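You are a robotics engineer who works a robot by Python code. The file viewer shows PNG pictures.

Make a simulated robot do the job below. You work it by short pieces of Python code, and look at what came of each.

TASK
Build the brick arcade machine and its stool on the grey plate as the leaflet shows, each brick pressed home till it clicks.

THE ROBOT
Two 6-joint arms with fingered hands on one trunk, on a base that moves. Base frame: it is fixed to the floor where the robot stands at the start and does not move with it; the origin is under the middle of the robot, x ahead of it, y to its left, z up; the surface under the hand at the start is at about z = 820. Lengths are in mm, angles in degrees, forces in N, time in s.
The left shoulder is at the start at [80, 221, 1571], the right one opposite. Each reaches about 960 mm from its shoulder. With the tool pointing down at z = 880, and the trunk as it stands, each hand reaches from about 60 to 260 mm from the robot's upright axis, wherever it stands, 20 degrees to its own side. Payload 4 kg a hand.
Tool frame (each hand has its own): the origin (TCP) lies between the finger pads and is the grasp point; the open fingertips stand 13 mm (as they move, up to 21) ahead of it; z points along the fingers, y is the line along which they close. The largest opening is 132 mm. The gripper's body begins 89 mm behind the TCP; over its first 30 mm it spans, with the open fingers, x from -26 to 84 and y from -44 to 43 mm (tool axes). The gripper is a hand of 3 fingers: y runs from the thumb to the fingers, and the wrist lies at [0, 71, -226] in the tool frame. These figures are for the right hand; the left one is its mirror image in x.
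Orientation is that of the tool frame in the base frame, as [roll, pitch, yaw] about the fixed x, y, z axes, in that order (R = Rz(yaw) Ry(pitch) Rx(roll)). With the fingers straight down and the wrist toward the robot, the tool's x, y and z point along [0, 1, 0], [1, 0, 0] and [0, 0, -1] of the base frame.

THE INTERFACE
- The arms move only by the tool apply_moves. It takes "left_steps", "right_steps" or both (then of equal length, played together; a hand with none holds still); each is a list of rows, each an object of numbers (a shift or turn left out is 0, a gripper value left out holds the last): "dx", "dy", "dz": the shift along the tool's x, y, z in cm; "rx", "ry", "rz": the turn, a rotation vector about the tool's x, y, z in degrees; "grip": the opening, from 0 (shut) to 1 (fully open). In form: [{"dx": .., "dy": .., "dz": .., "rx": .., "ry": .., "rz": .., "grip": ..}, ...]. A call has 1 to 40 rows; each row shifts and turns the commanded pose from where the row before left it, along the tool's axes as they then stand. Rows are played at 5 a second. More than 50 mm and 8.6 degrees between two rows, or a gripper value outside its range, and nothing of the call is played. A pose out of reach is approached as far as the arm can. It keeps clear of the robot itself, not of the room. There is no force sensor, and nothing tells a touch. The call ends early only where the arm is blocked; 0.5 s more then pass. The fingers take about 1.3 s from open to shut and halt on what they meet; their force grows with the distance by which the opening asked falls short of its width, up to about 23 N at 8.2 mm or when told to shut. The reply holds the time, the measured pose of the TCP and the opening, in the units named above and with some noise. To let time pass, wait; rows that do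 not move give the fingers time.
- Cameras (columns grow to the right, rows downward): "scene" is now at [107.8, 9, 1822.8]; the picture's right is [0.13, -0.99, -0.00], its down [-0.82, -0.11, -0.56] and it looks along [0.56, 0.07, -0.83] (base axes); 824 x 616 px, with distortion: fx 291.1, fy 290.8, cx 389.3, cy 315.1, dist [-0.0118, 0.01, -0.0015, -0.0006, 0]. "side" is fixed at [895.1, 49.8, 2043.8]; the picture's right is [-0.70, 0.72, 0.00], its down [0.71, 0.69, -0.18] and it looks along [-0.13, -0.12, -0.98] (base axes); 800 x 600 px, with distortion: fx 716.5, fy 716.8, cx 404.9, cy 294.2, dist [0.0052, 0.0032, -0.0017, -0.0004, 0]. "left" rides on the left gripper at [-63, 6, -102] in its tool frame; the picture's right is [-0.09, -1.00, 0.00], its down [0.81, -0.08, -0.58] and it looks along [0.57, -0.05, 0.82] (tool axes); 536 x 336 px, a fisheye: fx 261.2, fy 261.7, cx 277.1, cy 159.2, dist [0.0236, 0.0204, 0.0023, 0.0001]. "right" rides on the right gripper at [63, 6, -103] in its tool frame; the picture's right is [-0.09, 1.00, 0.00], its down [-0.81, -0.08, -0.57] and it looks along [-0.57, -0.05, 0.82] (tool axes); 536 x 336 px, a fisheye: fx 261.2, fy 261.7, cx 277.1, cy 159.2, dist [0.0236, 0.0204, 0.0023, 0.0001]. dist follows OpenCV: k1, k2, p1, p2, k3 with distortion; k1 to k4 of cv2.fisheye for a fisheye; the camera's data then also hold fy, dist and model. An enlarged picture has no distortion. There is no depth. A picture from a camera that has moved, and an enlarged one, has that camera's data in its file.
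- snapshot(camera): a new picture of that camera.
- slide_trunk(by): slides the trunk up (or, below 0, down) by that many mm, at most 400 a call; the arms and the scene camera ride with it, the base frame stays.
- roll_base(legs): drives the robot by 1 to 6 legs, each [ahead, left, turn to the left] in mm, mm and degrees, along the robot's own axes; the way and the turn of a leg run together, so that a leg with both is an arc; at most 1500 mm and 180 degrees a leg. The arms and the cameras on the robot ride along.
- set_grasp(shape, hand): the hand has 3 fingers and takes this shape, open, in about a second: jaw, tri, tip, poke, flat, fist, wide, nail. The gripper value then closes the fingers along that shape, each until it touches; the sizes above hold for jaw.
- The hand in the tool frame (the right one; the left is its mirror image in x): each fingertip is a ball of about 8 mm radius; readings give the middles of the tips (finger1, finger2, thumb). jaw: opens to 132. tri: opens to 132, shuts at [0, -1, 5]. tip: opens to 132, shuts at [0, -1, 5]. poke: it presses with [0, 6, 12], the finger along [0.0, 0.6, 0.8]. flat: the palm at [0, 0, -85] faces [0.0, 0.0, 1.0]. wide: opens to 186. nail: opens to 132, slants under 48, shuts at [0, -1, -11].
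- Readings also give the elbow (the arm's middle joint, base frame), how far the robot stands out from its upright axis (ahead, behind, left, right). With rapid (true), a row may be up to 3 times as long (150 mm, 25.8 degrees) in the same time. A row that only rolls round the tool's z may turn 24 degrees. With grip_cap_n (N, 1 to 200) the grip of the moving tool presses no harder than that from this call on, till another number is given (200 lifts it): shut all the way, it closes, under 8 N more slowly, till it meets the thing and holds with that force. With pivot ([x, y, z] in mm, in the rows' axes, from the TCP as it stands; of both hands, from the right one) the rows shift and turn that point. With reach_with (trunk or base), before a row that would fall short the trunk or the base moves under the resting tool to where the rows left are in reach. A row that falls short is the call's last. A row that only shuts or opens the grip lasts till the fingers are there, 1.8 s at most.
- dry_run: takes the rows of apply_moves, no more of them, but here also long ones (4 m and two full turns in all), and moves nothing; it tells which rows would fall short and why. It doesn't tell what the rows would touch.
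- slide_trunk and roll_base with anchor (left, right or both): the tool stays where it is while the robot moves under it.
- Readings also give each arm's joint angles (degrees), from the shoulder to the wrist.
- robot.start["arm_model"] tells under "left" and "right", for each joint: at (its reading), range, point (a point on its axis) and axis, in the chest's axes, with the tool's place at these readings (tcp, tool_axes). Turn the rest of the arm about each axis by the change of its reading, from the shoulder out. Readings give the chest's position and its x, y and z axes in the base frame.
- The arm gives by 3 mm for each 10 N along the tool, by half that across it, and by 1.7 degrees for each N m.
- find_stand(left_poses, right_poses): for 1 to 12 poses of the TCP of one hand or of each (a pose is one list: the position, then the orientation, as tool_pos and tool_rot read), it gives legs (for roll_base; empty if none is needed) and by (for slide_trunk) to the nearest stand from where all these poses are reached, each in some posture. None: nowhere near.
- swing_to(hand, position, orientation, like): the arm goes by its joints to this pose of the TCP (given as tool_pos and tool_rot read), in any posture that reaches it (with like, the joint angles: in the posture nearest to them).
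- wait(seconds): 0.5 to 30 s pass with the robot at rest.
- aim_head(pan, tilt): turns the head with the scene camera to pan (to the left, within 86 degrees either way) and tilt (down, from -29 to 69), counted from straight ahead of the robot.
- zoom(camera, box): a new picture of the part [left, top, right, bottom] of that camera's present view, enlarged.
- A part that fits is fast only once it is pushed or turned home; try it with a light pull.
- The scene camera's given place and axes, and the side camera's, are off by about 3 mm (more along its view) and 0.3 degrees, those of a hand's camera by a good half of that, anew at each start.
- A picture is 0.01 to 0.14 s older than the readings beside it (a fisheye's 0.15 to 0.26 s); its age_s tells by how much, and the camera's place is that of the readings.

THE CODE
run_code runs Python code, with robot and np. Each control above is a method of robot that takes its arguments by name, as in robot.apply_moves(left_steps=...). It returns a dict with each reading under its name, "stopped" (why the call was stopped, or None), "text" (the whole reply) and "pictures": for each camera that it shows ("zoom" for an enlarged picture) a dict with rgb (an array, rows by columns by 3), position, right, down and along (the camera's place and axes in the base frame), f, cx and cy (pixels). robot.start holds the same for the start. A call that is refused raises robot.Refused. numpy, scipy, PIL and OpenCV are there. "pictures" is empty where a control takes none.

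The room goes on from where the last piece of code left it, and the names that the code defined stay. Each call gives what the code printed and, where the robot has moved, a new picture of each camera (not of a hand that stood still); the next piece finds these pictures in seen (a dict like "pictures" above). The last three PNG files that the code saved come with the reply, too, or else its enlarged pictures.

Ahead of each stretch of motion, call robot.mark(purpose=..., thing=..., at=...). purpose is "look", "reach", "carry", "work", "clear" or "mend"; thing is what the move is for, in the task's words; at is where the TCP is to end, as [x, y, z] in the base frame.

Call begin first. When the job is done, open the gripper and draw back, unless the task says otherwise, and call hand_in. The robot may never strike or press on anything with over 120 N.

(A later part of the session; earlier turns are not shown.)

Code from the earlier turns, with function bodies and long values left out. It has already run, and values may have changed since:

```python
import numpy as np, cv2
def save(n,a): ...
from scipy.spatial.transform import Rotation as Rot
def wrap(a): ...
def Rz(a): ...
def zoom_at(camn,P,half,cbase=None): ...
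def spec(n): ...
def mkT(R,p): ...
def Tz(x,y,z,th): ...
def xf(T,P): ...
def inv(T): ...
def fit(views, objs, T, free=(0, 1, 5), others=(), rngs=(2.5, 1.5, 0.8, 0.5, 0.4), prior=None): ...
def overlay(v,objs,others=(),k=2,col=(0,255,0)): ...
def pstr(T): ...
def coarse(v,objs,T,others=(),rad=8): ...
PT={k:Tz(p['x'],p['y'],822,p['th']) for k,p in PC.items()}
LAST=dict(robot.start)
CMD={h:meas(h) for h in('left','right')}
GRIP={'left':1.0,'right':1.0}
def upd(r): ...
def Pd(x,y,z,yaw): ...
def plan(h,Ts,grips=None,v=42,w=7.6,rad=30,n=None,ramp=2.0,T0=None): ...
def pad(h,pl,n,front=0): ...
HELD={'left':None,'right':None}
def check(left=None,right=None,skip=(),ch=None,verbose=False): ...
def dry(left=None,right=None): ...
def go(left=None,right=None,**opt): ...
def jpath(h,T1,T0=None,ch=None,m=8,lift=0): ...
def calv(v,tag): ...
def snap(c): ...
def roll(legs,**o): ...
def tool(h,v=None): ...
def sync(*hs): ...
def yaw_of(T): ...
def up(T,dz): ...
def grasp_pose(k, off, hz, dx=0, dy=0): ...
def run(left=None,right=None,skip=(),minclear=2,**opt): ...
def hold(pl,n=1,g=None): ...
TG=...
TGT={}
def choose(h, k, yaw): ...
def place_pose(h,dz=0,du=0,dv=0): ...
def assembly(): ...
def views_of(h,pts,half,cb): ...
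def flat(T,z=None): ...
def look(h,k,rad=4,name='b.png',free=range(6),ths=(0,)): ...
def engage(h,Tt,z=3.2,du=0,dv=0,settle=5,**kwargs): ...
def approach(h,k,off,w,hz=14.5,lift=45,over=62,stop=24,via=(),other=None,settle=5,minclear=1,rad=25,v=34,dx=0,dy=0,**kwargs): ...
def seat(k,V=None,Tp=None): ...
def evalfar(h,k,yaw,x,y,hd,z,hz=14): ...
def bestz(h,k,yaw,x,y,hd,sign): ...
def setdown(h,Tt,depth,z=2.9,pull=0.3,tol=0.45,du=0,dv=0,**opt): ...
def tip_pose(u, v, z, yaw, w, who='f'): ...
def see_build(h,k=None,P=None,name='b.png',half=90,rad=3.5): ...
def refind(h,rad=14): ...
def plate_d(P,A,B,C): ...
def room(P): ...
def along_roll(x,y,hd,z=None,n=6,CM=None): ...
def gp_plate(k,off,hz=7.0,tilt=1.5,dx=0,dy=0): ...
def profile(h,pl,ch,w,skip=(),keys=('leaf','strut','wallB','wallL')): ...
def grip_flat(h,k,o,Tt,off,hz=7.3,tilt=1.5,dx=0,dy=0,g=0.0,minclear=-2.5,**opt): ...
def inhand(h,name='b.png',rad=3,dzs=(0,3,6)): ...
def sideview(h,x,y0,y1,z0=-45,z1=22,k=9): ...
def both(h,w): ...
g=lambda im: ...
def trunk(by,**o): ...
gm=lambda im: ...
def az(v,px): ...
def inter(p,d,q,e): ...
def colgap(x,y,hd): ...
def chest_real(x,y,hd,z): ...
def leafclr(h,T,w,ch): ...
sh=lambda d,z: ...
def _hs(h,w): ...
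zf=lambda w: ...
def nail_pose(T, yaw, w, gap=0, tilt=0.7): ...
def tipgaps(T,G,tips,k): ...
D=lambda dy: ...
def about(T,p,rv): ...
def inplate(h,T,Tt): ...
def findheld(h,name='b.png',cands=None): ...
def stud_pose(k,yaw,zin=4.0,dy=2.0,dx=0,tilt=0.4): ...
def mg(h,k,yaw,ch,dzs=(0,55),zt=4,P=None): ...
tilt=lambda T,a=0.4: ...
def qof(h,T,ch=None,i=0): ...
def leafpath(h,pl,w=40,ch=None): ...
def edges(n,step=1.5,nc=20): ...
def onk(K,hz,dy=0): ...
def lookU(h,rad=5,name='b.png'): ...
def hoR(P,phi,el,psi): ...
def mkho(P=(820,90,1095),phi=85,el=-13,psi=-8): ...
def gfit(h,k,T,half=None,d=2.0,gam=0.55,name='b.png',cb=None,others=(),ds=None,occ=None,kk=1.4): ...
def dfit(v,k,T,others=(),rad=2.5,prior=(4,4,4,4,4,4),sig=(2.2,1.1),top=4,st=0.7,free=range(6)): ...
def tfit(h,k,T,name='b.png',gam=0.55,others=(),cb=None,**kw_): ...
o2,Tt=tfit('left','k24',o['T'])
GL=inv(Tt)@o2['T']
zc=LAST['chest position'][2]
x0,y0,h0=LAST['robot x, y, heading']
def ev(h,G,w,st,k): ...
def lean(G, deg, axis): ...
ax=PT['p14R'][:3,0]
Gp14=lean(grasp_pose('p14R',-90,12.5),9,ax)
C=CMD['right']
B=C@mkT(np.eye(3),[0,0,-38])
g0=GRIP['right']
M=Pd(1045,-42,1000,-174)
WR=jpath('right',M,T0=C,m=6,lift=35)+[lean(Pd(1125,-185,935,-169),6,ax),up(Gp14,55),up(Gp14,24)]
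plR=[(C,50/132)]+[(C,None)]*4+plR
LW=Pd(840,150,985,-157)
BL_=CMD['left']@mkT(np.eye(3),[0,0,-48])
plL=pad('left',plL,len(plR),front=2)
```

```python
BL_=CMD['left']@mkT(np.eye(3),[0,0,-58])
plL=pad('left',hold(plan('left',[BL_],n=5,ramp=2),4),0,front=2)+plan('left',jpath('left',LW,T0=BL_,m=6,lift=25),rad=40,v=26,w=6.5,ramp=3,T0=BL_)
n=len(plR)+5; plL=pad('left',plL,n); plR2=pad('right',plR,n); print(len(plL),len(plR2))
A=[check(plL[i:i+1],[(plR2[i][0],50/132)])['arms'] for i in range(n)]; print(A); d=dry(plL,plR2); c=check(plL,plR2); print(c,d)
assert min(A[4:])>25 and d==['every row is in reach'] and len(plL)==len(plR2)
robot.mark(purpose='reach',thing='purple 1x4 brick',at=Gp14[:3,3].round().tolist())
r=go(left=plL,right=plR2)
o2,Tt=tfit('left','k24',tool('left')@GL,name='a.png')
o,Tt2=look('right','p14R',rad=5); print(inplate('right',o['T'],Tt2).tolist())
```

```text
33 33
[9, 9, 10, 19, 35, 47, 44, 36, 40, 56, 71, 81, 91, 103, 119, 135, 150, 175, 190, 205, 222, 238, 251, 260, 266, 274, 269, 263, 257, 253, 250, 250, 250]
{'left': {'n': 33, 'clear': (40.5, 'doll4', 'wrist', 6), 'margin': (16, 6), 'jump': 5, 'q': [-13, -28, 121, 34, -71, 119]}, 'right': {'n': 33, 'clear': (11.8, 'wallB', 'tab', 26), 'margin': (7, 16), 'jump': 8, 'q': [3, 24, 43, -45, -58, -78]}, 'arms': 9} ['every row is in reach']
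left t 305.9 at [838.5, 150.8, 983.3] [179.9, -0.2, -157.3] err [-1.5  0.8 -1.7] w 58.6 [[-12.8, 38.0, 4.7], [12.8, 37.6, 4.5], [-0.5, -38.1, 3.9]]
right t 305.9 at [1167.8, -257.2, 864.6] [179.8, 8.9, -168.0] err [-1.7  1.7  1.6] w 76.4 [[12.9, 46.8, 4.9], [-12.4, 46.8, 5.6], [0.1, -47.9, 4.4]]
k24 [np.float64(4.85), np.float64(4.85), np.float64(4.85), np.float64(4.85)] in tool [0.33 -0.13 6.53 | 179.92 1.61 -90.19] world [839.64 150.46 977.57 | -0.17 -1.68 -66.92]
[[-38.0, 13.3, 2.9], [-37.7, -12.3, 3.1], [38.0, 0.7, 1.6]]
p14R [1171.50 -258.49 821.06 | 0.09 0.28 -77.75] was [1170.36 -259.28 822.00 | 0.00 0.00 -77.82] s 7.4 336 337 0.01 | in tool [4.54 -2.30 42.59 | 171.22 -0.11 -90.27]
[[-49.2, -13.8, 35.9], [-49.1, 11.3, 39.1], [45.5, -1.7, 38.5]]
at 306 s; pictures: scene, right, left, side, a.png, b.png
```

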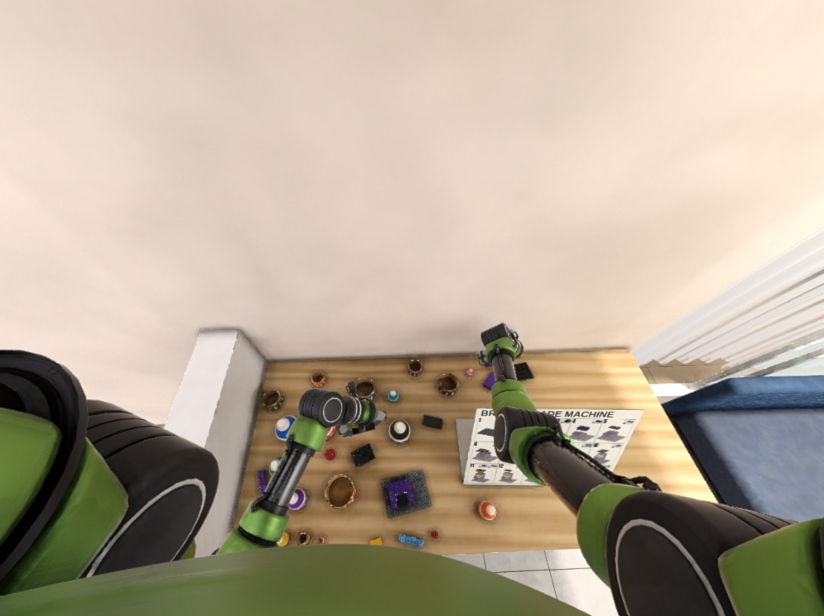

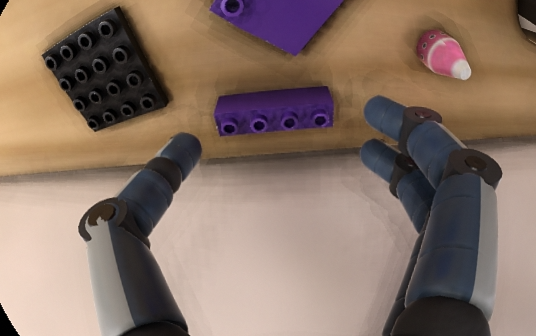

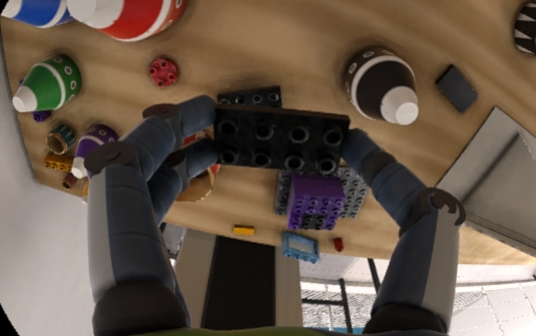

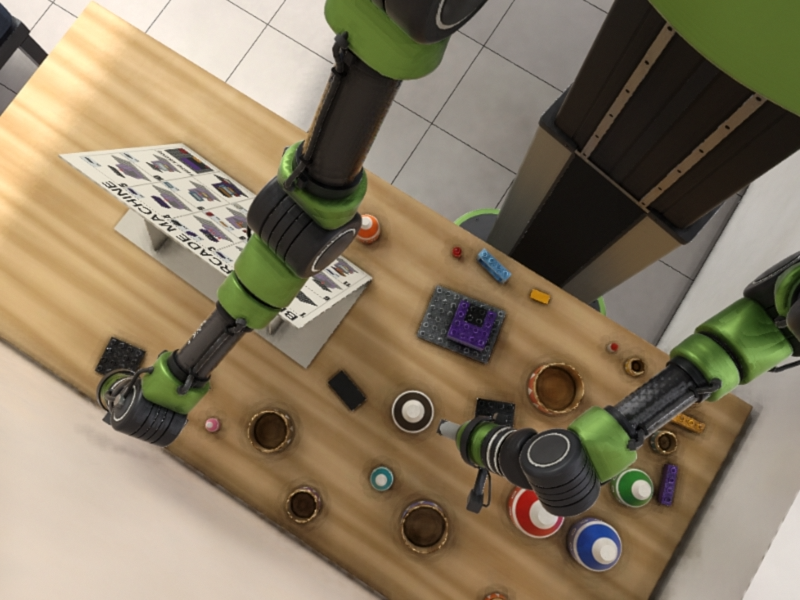

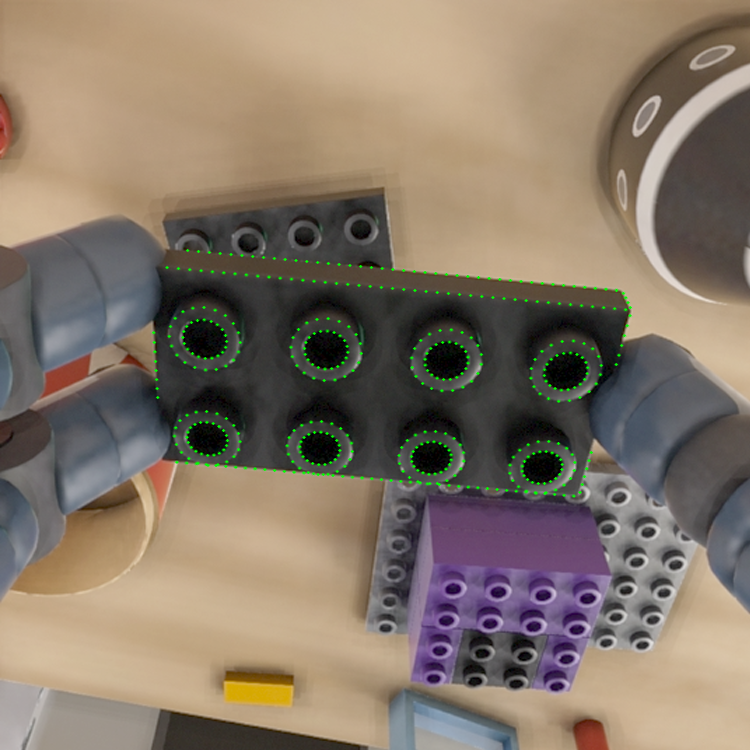

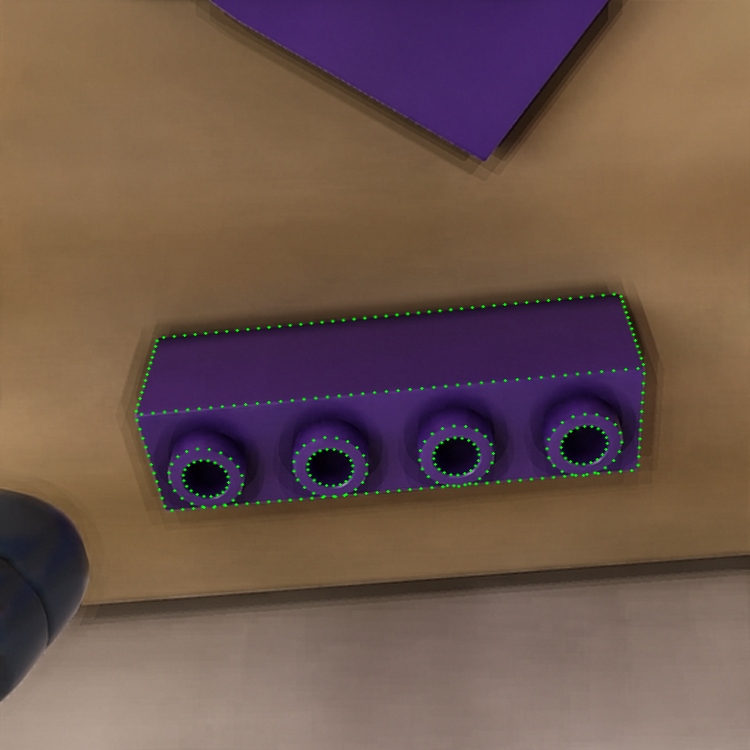

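```python
HELD['left']=('k24',inv(Tt)@o2['T'])
PT['p14R']=flat(o['T'],o['T'][2,3]); CMD['right']=Tt2; ax=PT['p14R'][:3,0]
G=lean(grasp_pose('p14R',-90,12.0),10,ax); pl=hold(plan('right',[G],v=10,ramp=2),3)
c=check(right=[(T,76/132) for T,_ in pl],skip=('p14R',)); print(c,leafpath('right',pl,w=76),dry(right=pl))
assert c['right']['clear'][0]>5
r=go(right=pl); o,Tt2=look('right','p14R',rad=3); print(inplate('right',o['T'],Tt2).tolist())
```

```text
{'right': {'n': 8, 'clear': (11.7, 'wallB', 'tab', 0), 'margin': (31, 4), 'jump': 4, 'q': [3, 27, 33, -49, -52, -71]}, 'arms': 248} ([73, 72, 72, 73, 73, 73, 73, 73], 31) ['every row is in reach']
right t 307.6 at [1169.8, -259.2, 836.5] [179.8, 9.9, -167.4] err [-0.8 -1.1 -1.1] w 76.4 [[12.9, 46.8, 4.9], [-12.4, 46.8, 5.6], [0.1, -47.9, 4.4]]
p14R [1171.26 -257.18 821.70 | 0.17 0.12 -77.89] was [1171.50 -258.49 821.06 | 0.00 0.00 -77.75] s 7.6 317 320 0.01 | in tool [2.03 0.99 14.80 | 170.23 0.25 -89.61]
[[-45.7, -12.7, 8.1], [-45.9, 12.3, 11.7], [48.9, 0.5, 10.4]]
at 308 s; pictures: scene, right, side, b.png
```

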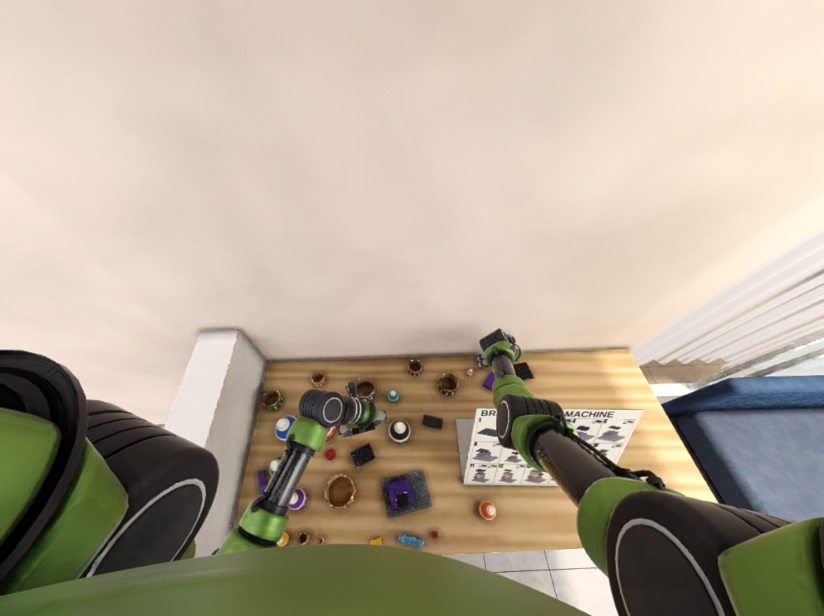

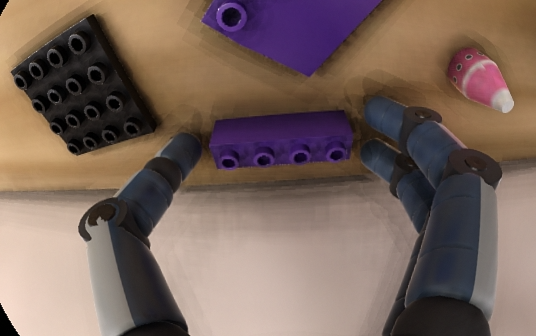

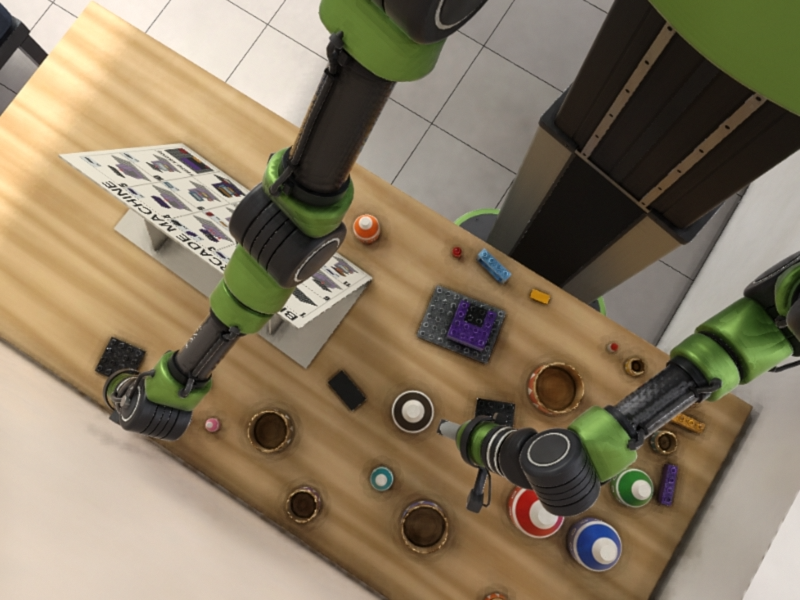

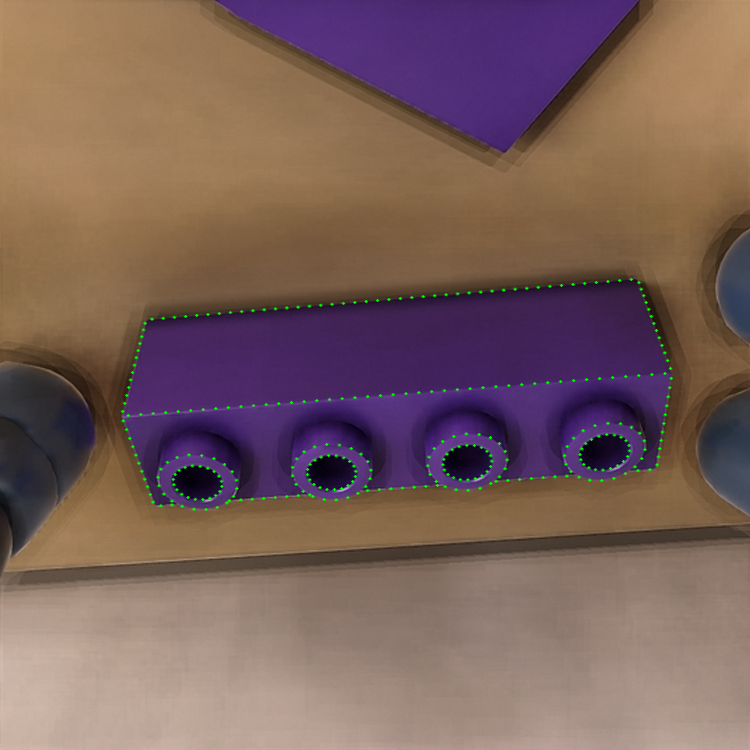

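```python
PT['p14R']=flat(o['T'],o['T'][2,3]); CMD['right']=Tt2; G=lean(grasp_pose('p14R',-90,12.5),10,PT['p14R'][:3,0]); print(pstr(inv(Tt2)@G))
r=go(right=[(G,70/132),(G,None),(G,0.0),(G,None)],grip_cap_n=9)
o,Tt2=look('right','p14R',rad=3); print(inplate('right',o['T'],Tt2).tolist())
```

```text
[-0.12 1.68 -2.11 | 0.37 -0.06 0.37]
right t 309.5 at [1168.8, -258.4, 838.6] [-179.7, 9.8, -167.8] err [-1.5 -1.6 -0.1] w 57.9 [[11.8, 37.7, 5.9], [-12.6, 38.4, 5.6], [-0.2, -37.0, 2.9]]
p14R [1169.96 -256.06 821.61 | 0.88 -0.72 -77.96] was [1171.26 -257.18 821.70 | 0.00 0.00 -77.89] s 7.1 292 295 0.04 | in tool [2.86 1.82 16.07 | 171.05 0.37 -90.13]
[[-35.8, -10.4, 8.9], [-36.5, 13.7, 13.0], [38.9, 0.9, 13.2]]
at 310 s; pictures: scene, right, side, b.png
```

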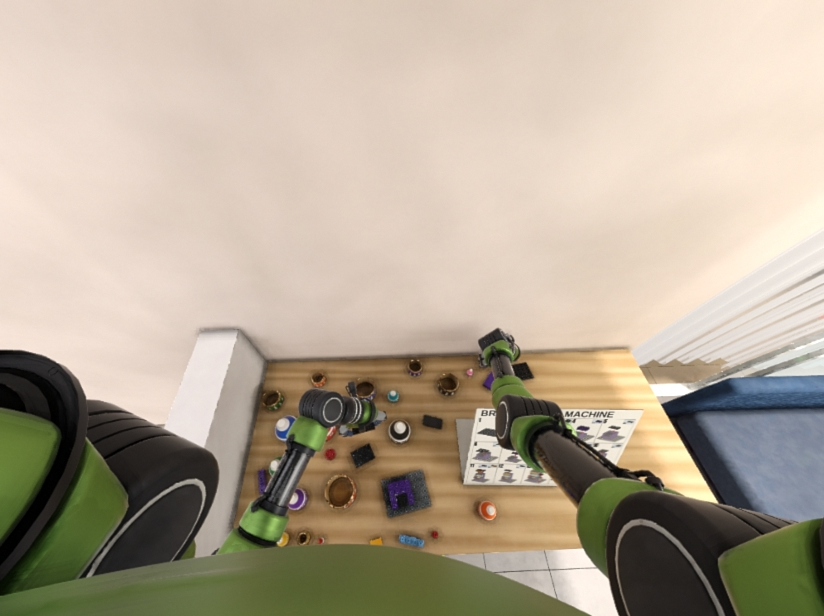

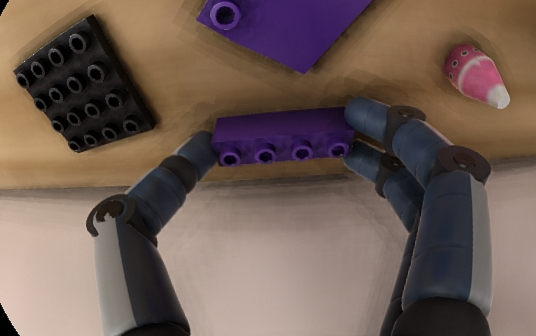

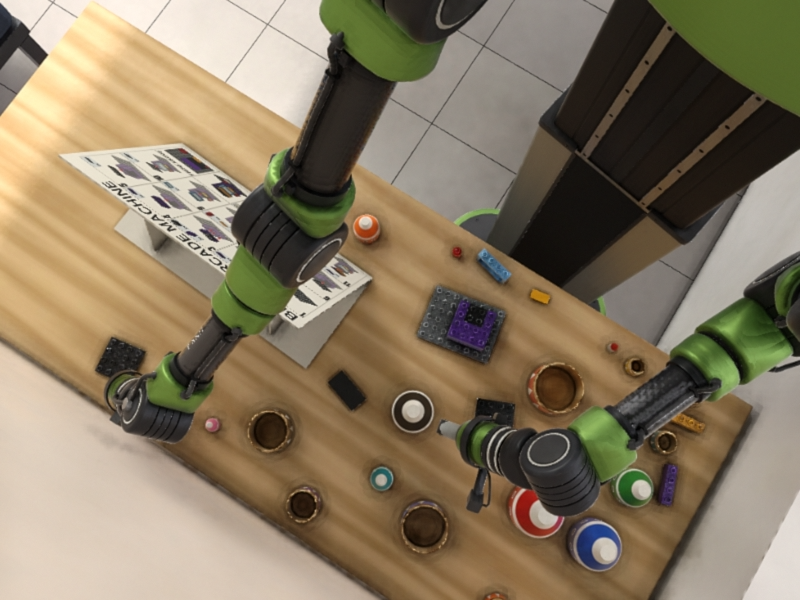

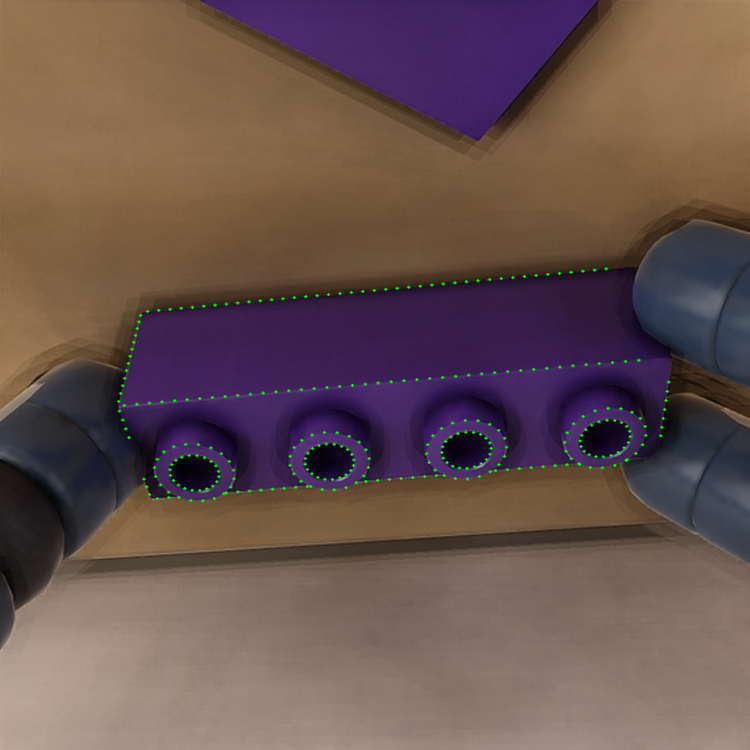

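```python
HELD['right']=('p14R',inv(Tt2)@o['T']); PT.pop('p14R'); C=CMD['right']
robot.mark(purpose='carry',thing='purple 1x4 brick',at=[1020,-30,975])
r=go(right=hold(plan('right',[up(C,30)],v=12,ramp=1.5),2))
G2=inhand('right',dzs=(0,)); HELD['right']=('p14R',G2)
choose('left','k24',-157); PL=place_pose('left',8); c3=chest_real(400,30,2,zc)
PL34=PT['plate']@Tz(*TG['k34'][:3],0)@inv(Tz(*TG['k24'][:3],0))@inv(PT['plate'])@PL; PK=Pd(783,149,853,-144.5)
for W in[(1020,-30,975,-160),(1060,-30,975,-160),(1090,-40,965,-160),(1090,-10,965,-160),(1080,-70,965,-160)]:
    TW=lean(Pd(*W),10,Rz(np.radians(W[3]+90))[:,0]); a,b,CM=along_roll(400,30,2,CM={'left':CMD['left'],'right':TW})
    print(W,a,b,qof('right',TW).round(),[check([(T,None)],[(CM['right'],None)],ch=c3)['arms'] for T in(CM['left'],PL,PL34,PK,up(PK,60))],check([(CMD['left'],None)],[(TW,None)])['arms'])
```

```text
right t 310.8 at [1169.8, -258.2, 868.2] [-179.7, 9.8, -167.8] err [-0.5 -1.4 -0.5] w 58.0 [[11.8, 37.7, 5.9], [-11.8, 37.1, 4.6], [0.2, -37.0, 4.1]]
in hand [2.73 1.88 16.28 | 171.27 0.16 -90.20] was [2.86 1.82 16.07 | 171.05 0.37 -90.13] world [1171.29 -256.10 851.74 | 1.04 -0.56 -77.74] 7.0 276 294 0.01
(1020, -30, 975, -160) (75.6, 'doll0', 'fing') (38.1, 'leaf', 'fing') [-31.   1.  95. -41. -95. -77.] [74, 43, 65, 83, 65] 74
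(1060, -30, 975, -160) (75.6, 'doll0', 'fing') (49.4, 'leaf', 'palm') [-28.   6.  88. -41. -92. -79.] [103, 69, 83, 100, 84] 103
(1090, -40, 965, -160) (75.6, 'doll0', 'fing') (39.9, 'leaf', 'palm') [-25.   9.  82. -41. -88. -79.] [130, 86, 87, 121, 100] 130
(1090, -10, 965, -160) (75.6, 'doll0', 'fing') (41.8, 'wallB', 'tab') [-28.  12.  79. -41. -90. -76.] [116, 75, 77, 100, 80] 116
(1080, -70, 965, -160) (75.6, 'doll0', 'fing') (8.8, 'leaf', 'palm') [-22.   6.  87. -41. -87. -82.] [139, 93, 97, 138, 116] 139
at 311 s; pictures: scene, right, side, b.png
```

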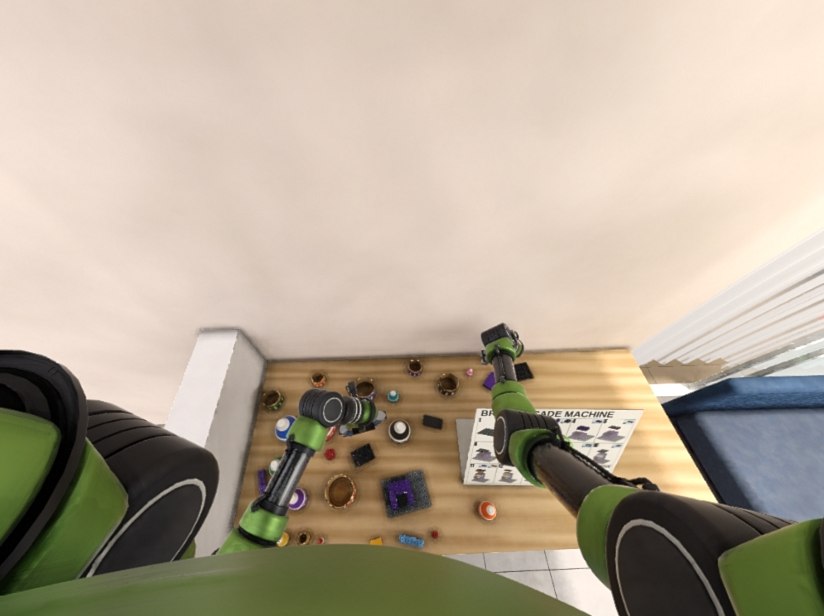

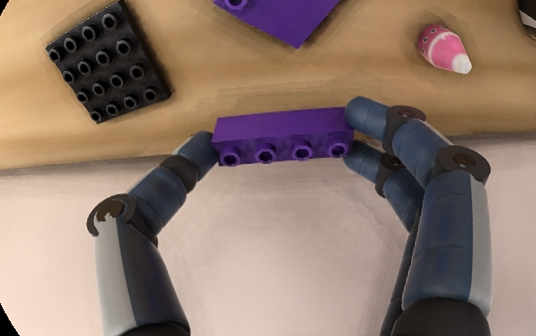

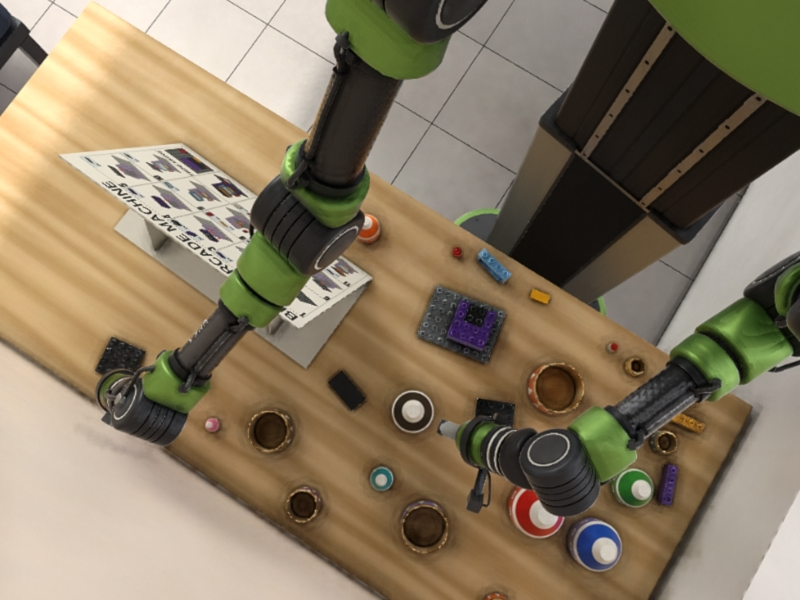

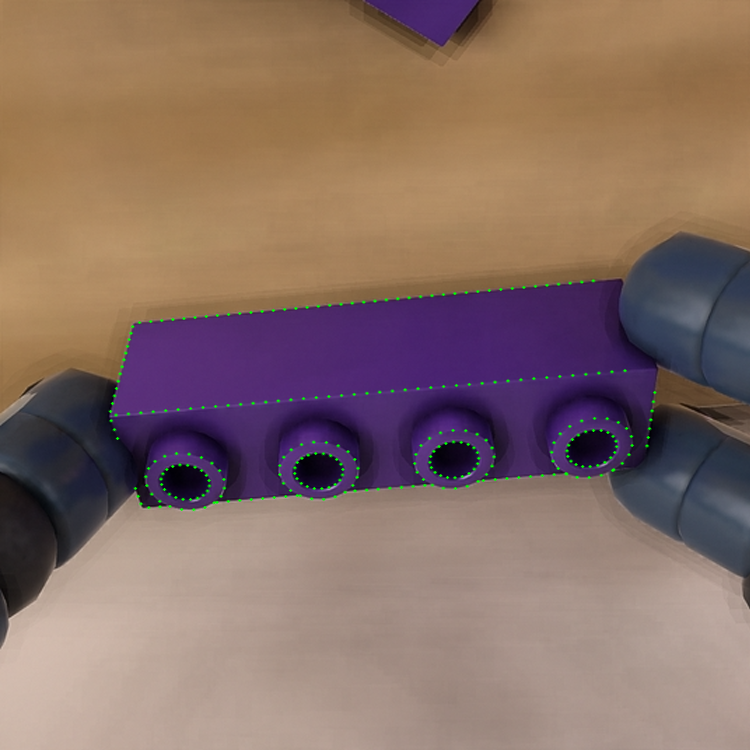

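```python
TW=lean(Pd(1065,-25,965,-160),10,Rz(np.radians(-70))[:,0])
pl=plan('right',[lean(Pd(1150,-235,925,-167),10,ax),lean(Pd(1120,-130,955,-164),10,ax),TW],rad=40,v=34,ramp=2.5); print(leafpath('right',pl,w=58))
r=run(right=pl)
print(along_roll(400,30,2)[:2])
robot.mark(purpose='carry',thing='black 2x4 plate',at=place_pose('left')[:3,3].round().tolist())
r=roll([[-149.7,4,0]]); print(LAST['chest position'])
```

```text
([69, 69, 71, 74, 76, 78, 82, 88, 88, 89, 93, 94], 24)
{'right': {'n': 12, 'clear': (14.3, 'wallB', 'tab', 0), 'margin': (24, 11), 'jump': 9, 'q': [-28, 7, 85, -41, -91, -77]}, 'arms': 101} 
right t 313.8 at [1061.5, -24.5, 964.6] [-179.3, 9.9, -160.2] err [-2.7  0.8 -0.3] w 58.2 [[11.8, 37.7, 5.9], [-11.8, 37.1, 4.6], [0.2, -37.0, 4.1]]
((75.6, 'doll0', 'fing'), (44.8, 'doll0', 'fing'))
[401.9, 29.6, 1.8] 315.3
left [696.1, 148.3, 983.4] [-179.9, -0.1, -157.3] cmd [692.41 148.29 985.00 | 180.00 0.00 -157.10]
right [917.9, -27.5, 962.4] [-179.5, 9.6, -160.3] cmd [916.35 -27.37 964.93 | 180.00 10.00 -160.10]
[408.0, 30.0, 1576.3]
at 315 s; pictures: scene, right, left, side
```

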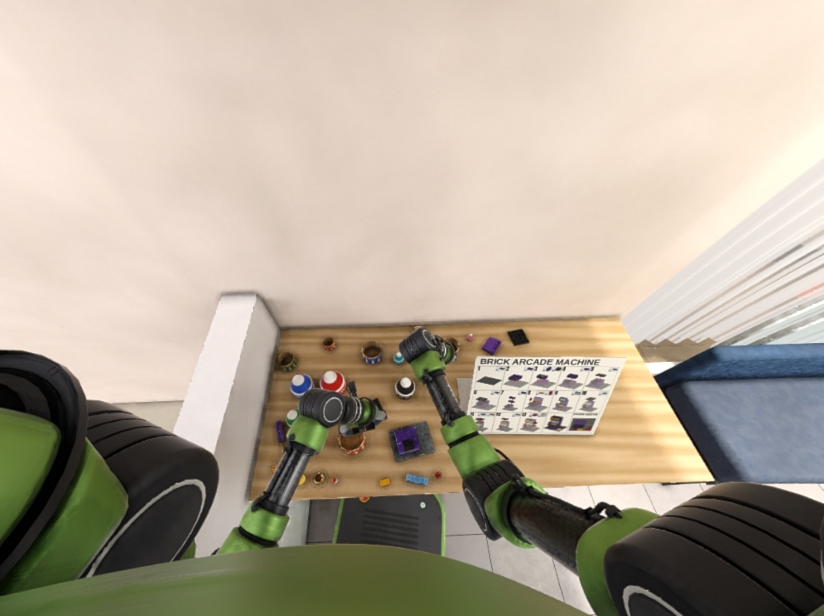

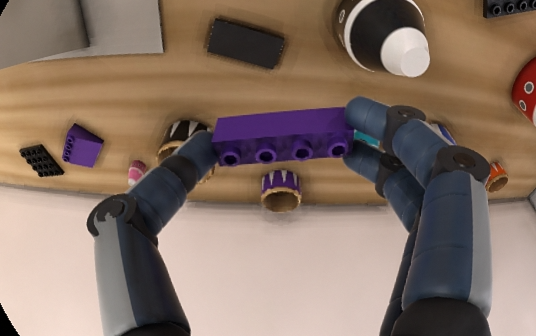

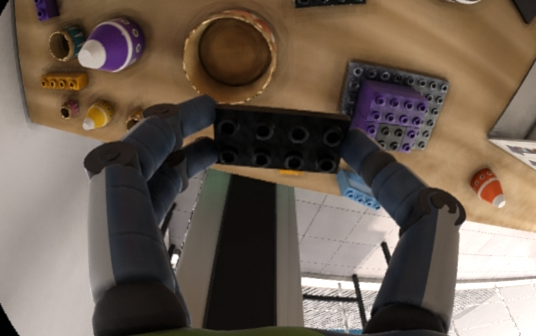

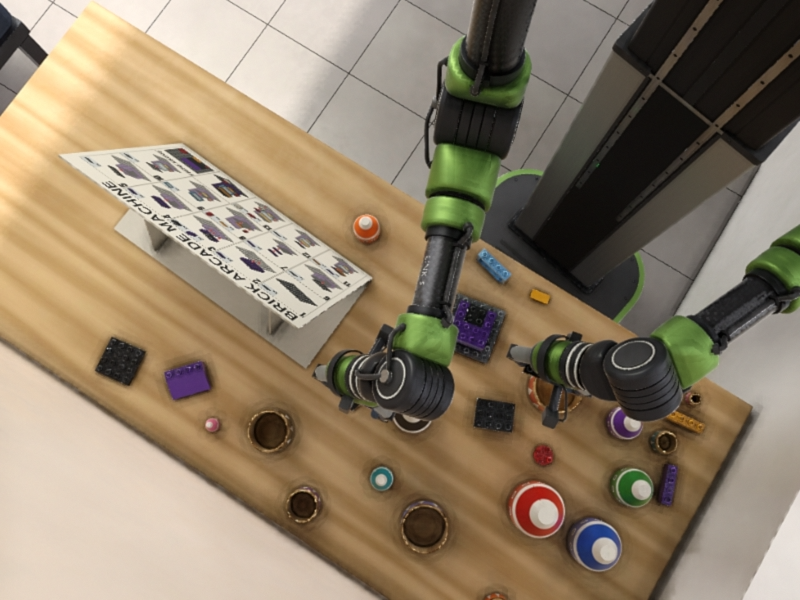

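```python
def gam(v,g=0.55): w=dict(v); w['rgb']=np.clip(255*(v['rgb']/255.)**g,0,255).astype(np.uint8); w.pop('_prep',None); return w
def see(h,name='b.png',half=80,pfree=range(6),show=True,rad=2.5,grad=1.4,skipA=(),**_):
    cb=snap(h); Tt=tool(h,cb); k,G=HELD[h]; Tb=Tt@G; c=xf(Tb,[0,0,spec(k)[2]/2])
    V=views_of(h,[c],half,cb); Vw=views_of(h,[c],150,cb); Vw[0]['w']=1.5; vg=gam(V[0])
    Tp=PT['plate']; A=[a for a in assembly() if a[0] not in skipA]
    Tb,sc=dfit(vg,k,Tb,rad=grad,top=2,prior=(3,3,3,3,3,3))
    if rad>3: Tp,s=coarse(Vw[0],A,Tp,others=[(k,Tb)],rad=rad)
    Tp,ip=fit(V+Vw,A,Tp,free=pfree,rngs=(min(rad,2),1.5,0.8,0.5,0.35,0.3),others=[(k,Tb)],prior=(3,3,3,0.4,0.4,3))
    HELD[h]=(k,inv(Tt)@Tb); PT['plate']=Tp
    E=inv(Tz(*TG[k][:3],0))@inv(Tp)@Tb@inv(mkT(TGT[k][:3,:3],[0,0,0]))
    print('off target',pstr(E),'| in hand',pstr(HELD[h][1]),'| plate',pstr(Tp)); print('   tool',pstr(Tt),'cmd',pstr(CMD[h]),'score',sc[0],'n',ip['n'],ip['nvis'],ip['med'],'tips',inplate(h,Tb,Tt).tolist())
    if show:
        AA=[(n,Tp@T) for n,T in A]; a=overlay(vg,[(k,Tb)],AA,k=1.7); b=overlay(vg,AA,[(k,Tb)],k=1.7,col=(255,255,0)); raw=cv2.resize(vg['rgb'],None,fx=1.7,fy=1.7,interpolation=cv2.INTER_CUBIC)
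        save(name,np.hstack([raw,np.where((a!=raw).any(2,keepdims=True),a,b)]))
    see.V=V+Vw; see.E=E
    return Tt
sync('left'); choose('left','k24',-157); P=place_pose('left',11)
pl=hold(plan('left',[up(P,42),P],rad=30,v=30,ramp=3),6)
r=run(left=pl); Tt=see('left',rad=5)
```

```text
{'left': {'n': 15, 'clear': (4.4, 'p24F', 'fing', 8), 'margin': (26, 0), 'jump': 6, 'q': [-41, -15, 96, 23, -48, 141]}, 'arms': 57} 
left t 318.4 at [703.4, 22.0, 885.0] [178.5, 0.3, -157.4] err [-3.9 -1.   0.7] w 58.6 [[-12.8, 38.0, 4.7], [12.8, 37.6, 4.5], [-0.5, -38.1, 3.9]]
off target [1.86 -2.94 13.33 | -0.41 -0.91 0.59] | in hand [0.21 -0.11 6.36 | 179.73 1.49 -90.21] | plate [696.80 6.07 822.19 | 0.46 0.96 -67.77]
   tool [703.65 23.03 887.01 | 178.47 0.33 -157.39] cmd [707.26 23.04 884.34 | 178.39 0.07 -157.26] score 4.76 n 1177 2247 0.24 tips [[-38.0, 13.1, 2.7], [-37.7, -12.5, 2.8], [38.0, 0.6, 1.5]]
at 318 s; pictures: scene, right, left, side, b.png
```

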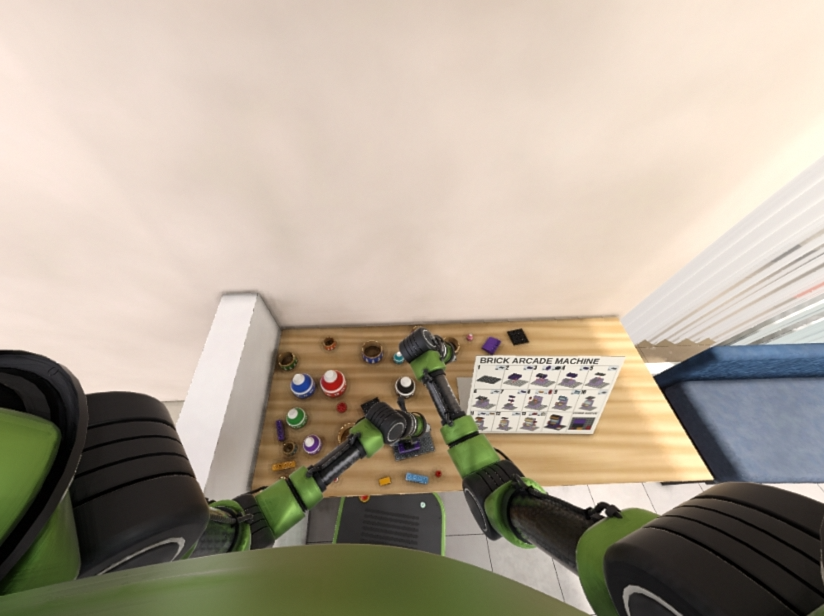

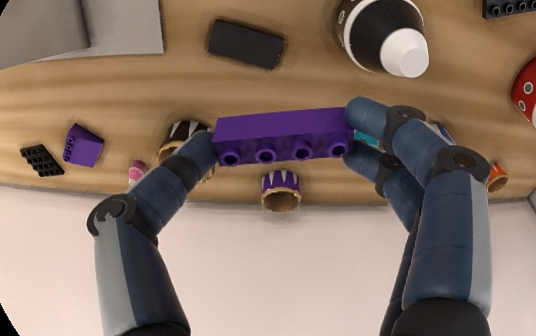

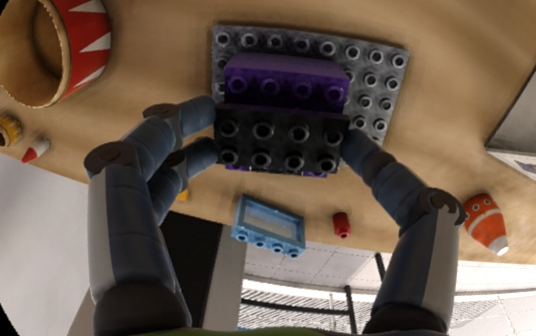

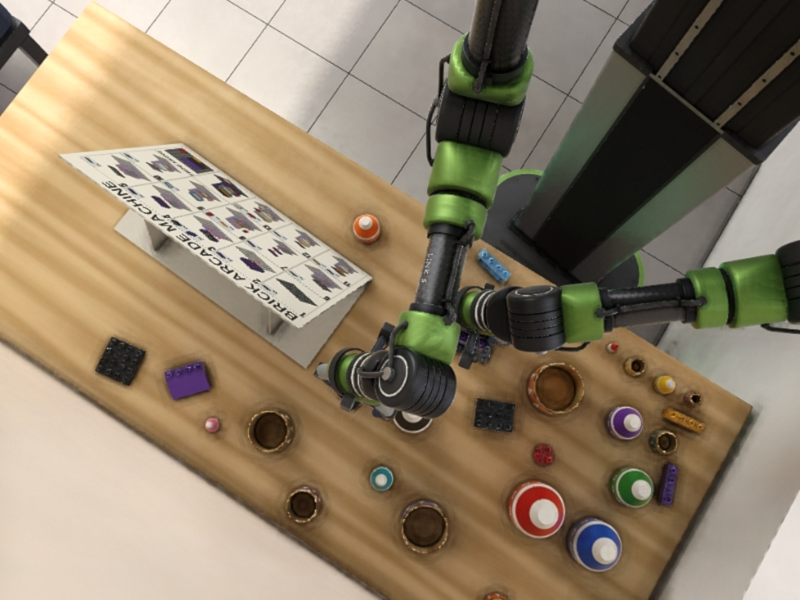

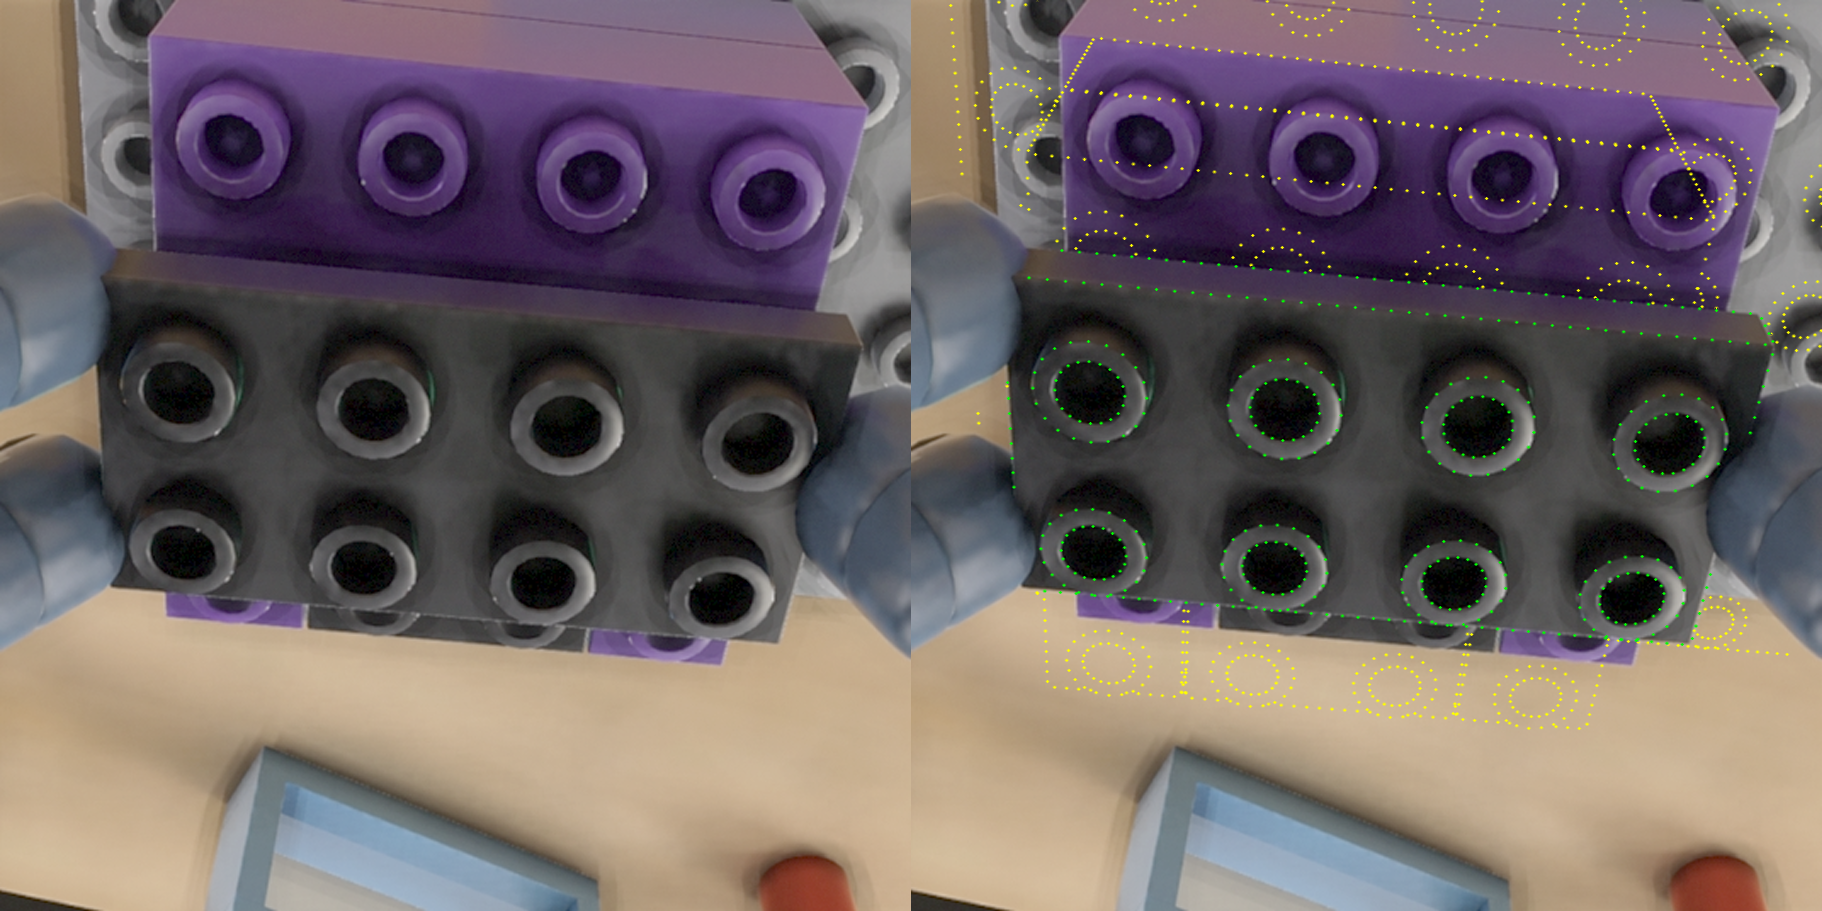

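```python
PT['plate']=Tz(698.43,1.99,822,-67.07)
def refind(h,rad=18):
    cb=snap(h); v=views_of(h,[xf(PT['plate'],[0,0,20])],150,cb)[0]; oth=[(HELD[h][0],tool(h,cb)@HELD[h][1])] if HELD[h] else []
    T,s=max((coarse(v,assembly(),flat(PT['plate'])@Tz(0,0,0,t),others=oth,rad=rad) for t in(-1.5,0,1.5)),key=lambda a:a[1]); PT['plate']=T; print('coarse',pstr(T),round(s,1))
refind('left'); Tt=see('left')
a=snap('side'); vs=calv(zoom_at('side',xf(PT['plate'],[0,0,20]),90,a),'side'); save('a.png',overlay(vs,[(n,PT['plate']@T) for n,T in assembly()]+[('k34',PT['k34'])],k=1.3))
```

```text
coarse [710.54 8.80 822.00 | 0.00 0.00 -67.07] 5.8
off target [1.14 -18.21 13.99 | 1.34 1.96 -0.04] | in hand [0.24 -0.05 6.42 | 179.73 1.31 -90.10] | plate [710.69 8.08 822.25 | -1.28 -1.73 -67.21]
   tool [703.65 23.03 887.01 | 178.47 0.33 -157.39] cmd [707.26 23.04 884.34 | 178.39 0.07 -157.26] score 4.82 n 1231 1812 0.43 tips [[-38.0, 13.1, 2.6], [-37.6, -12.5, 2.7], [38.1, 0.7, 1.7]]
at 318 s; pictures: b.png, a.png
```

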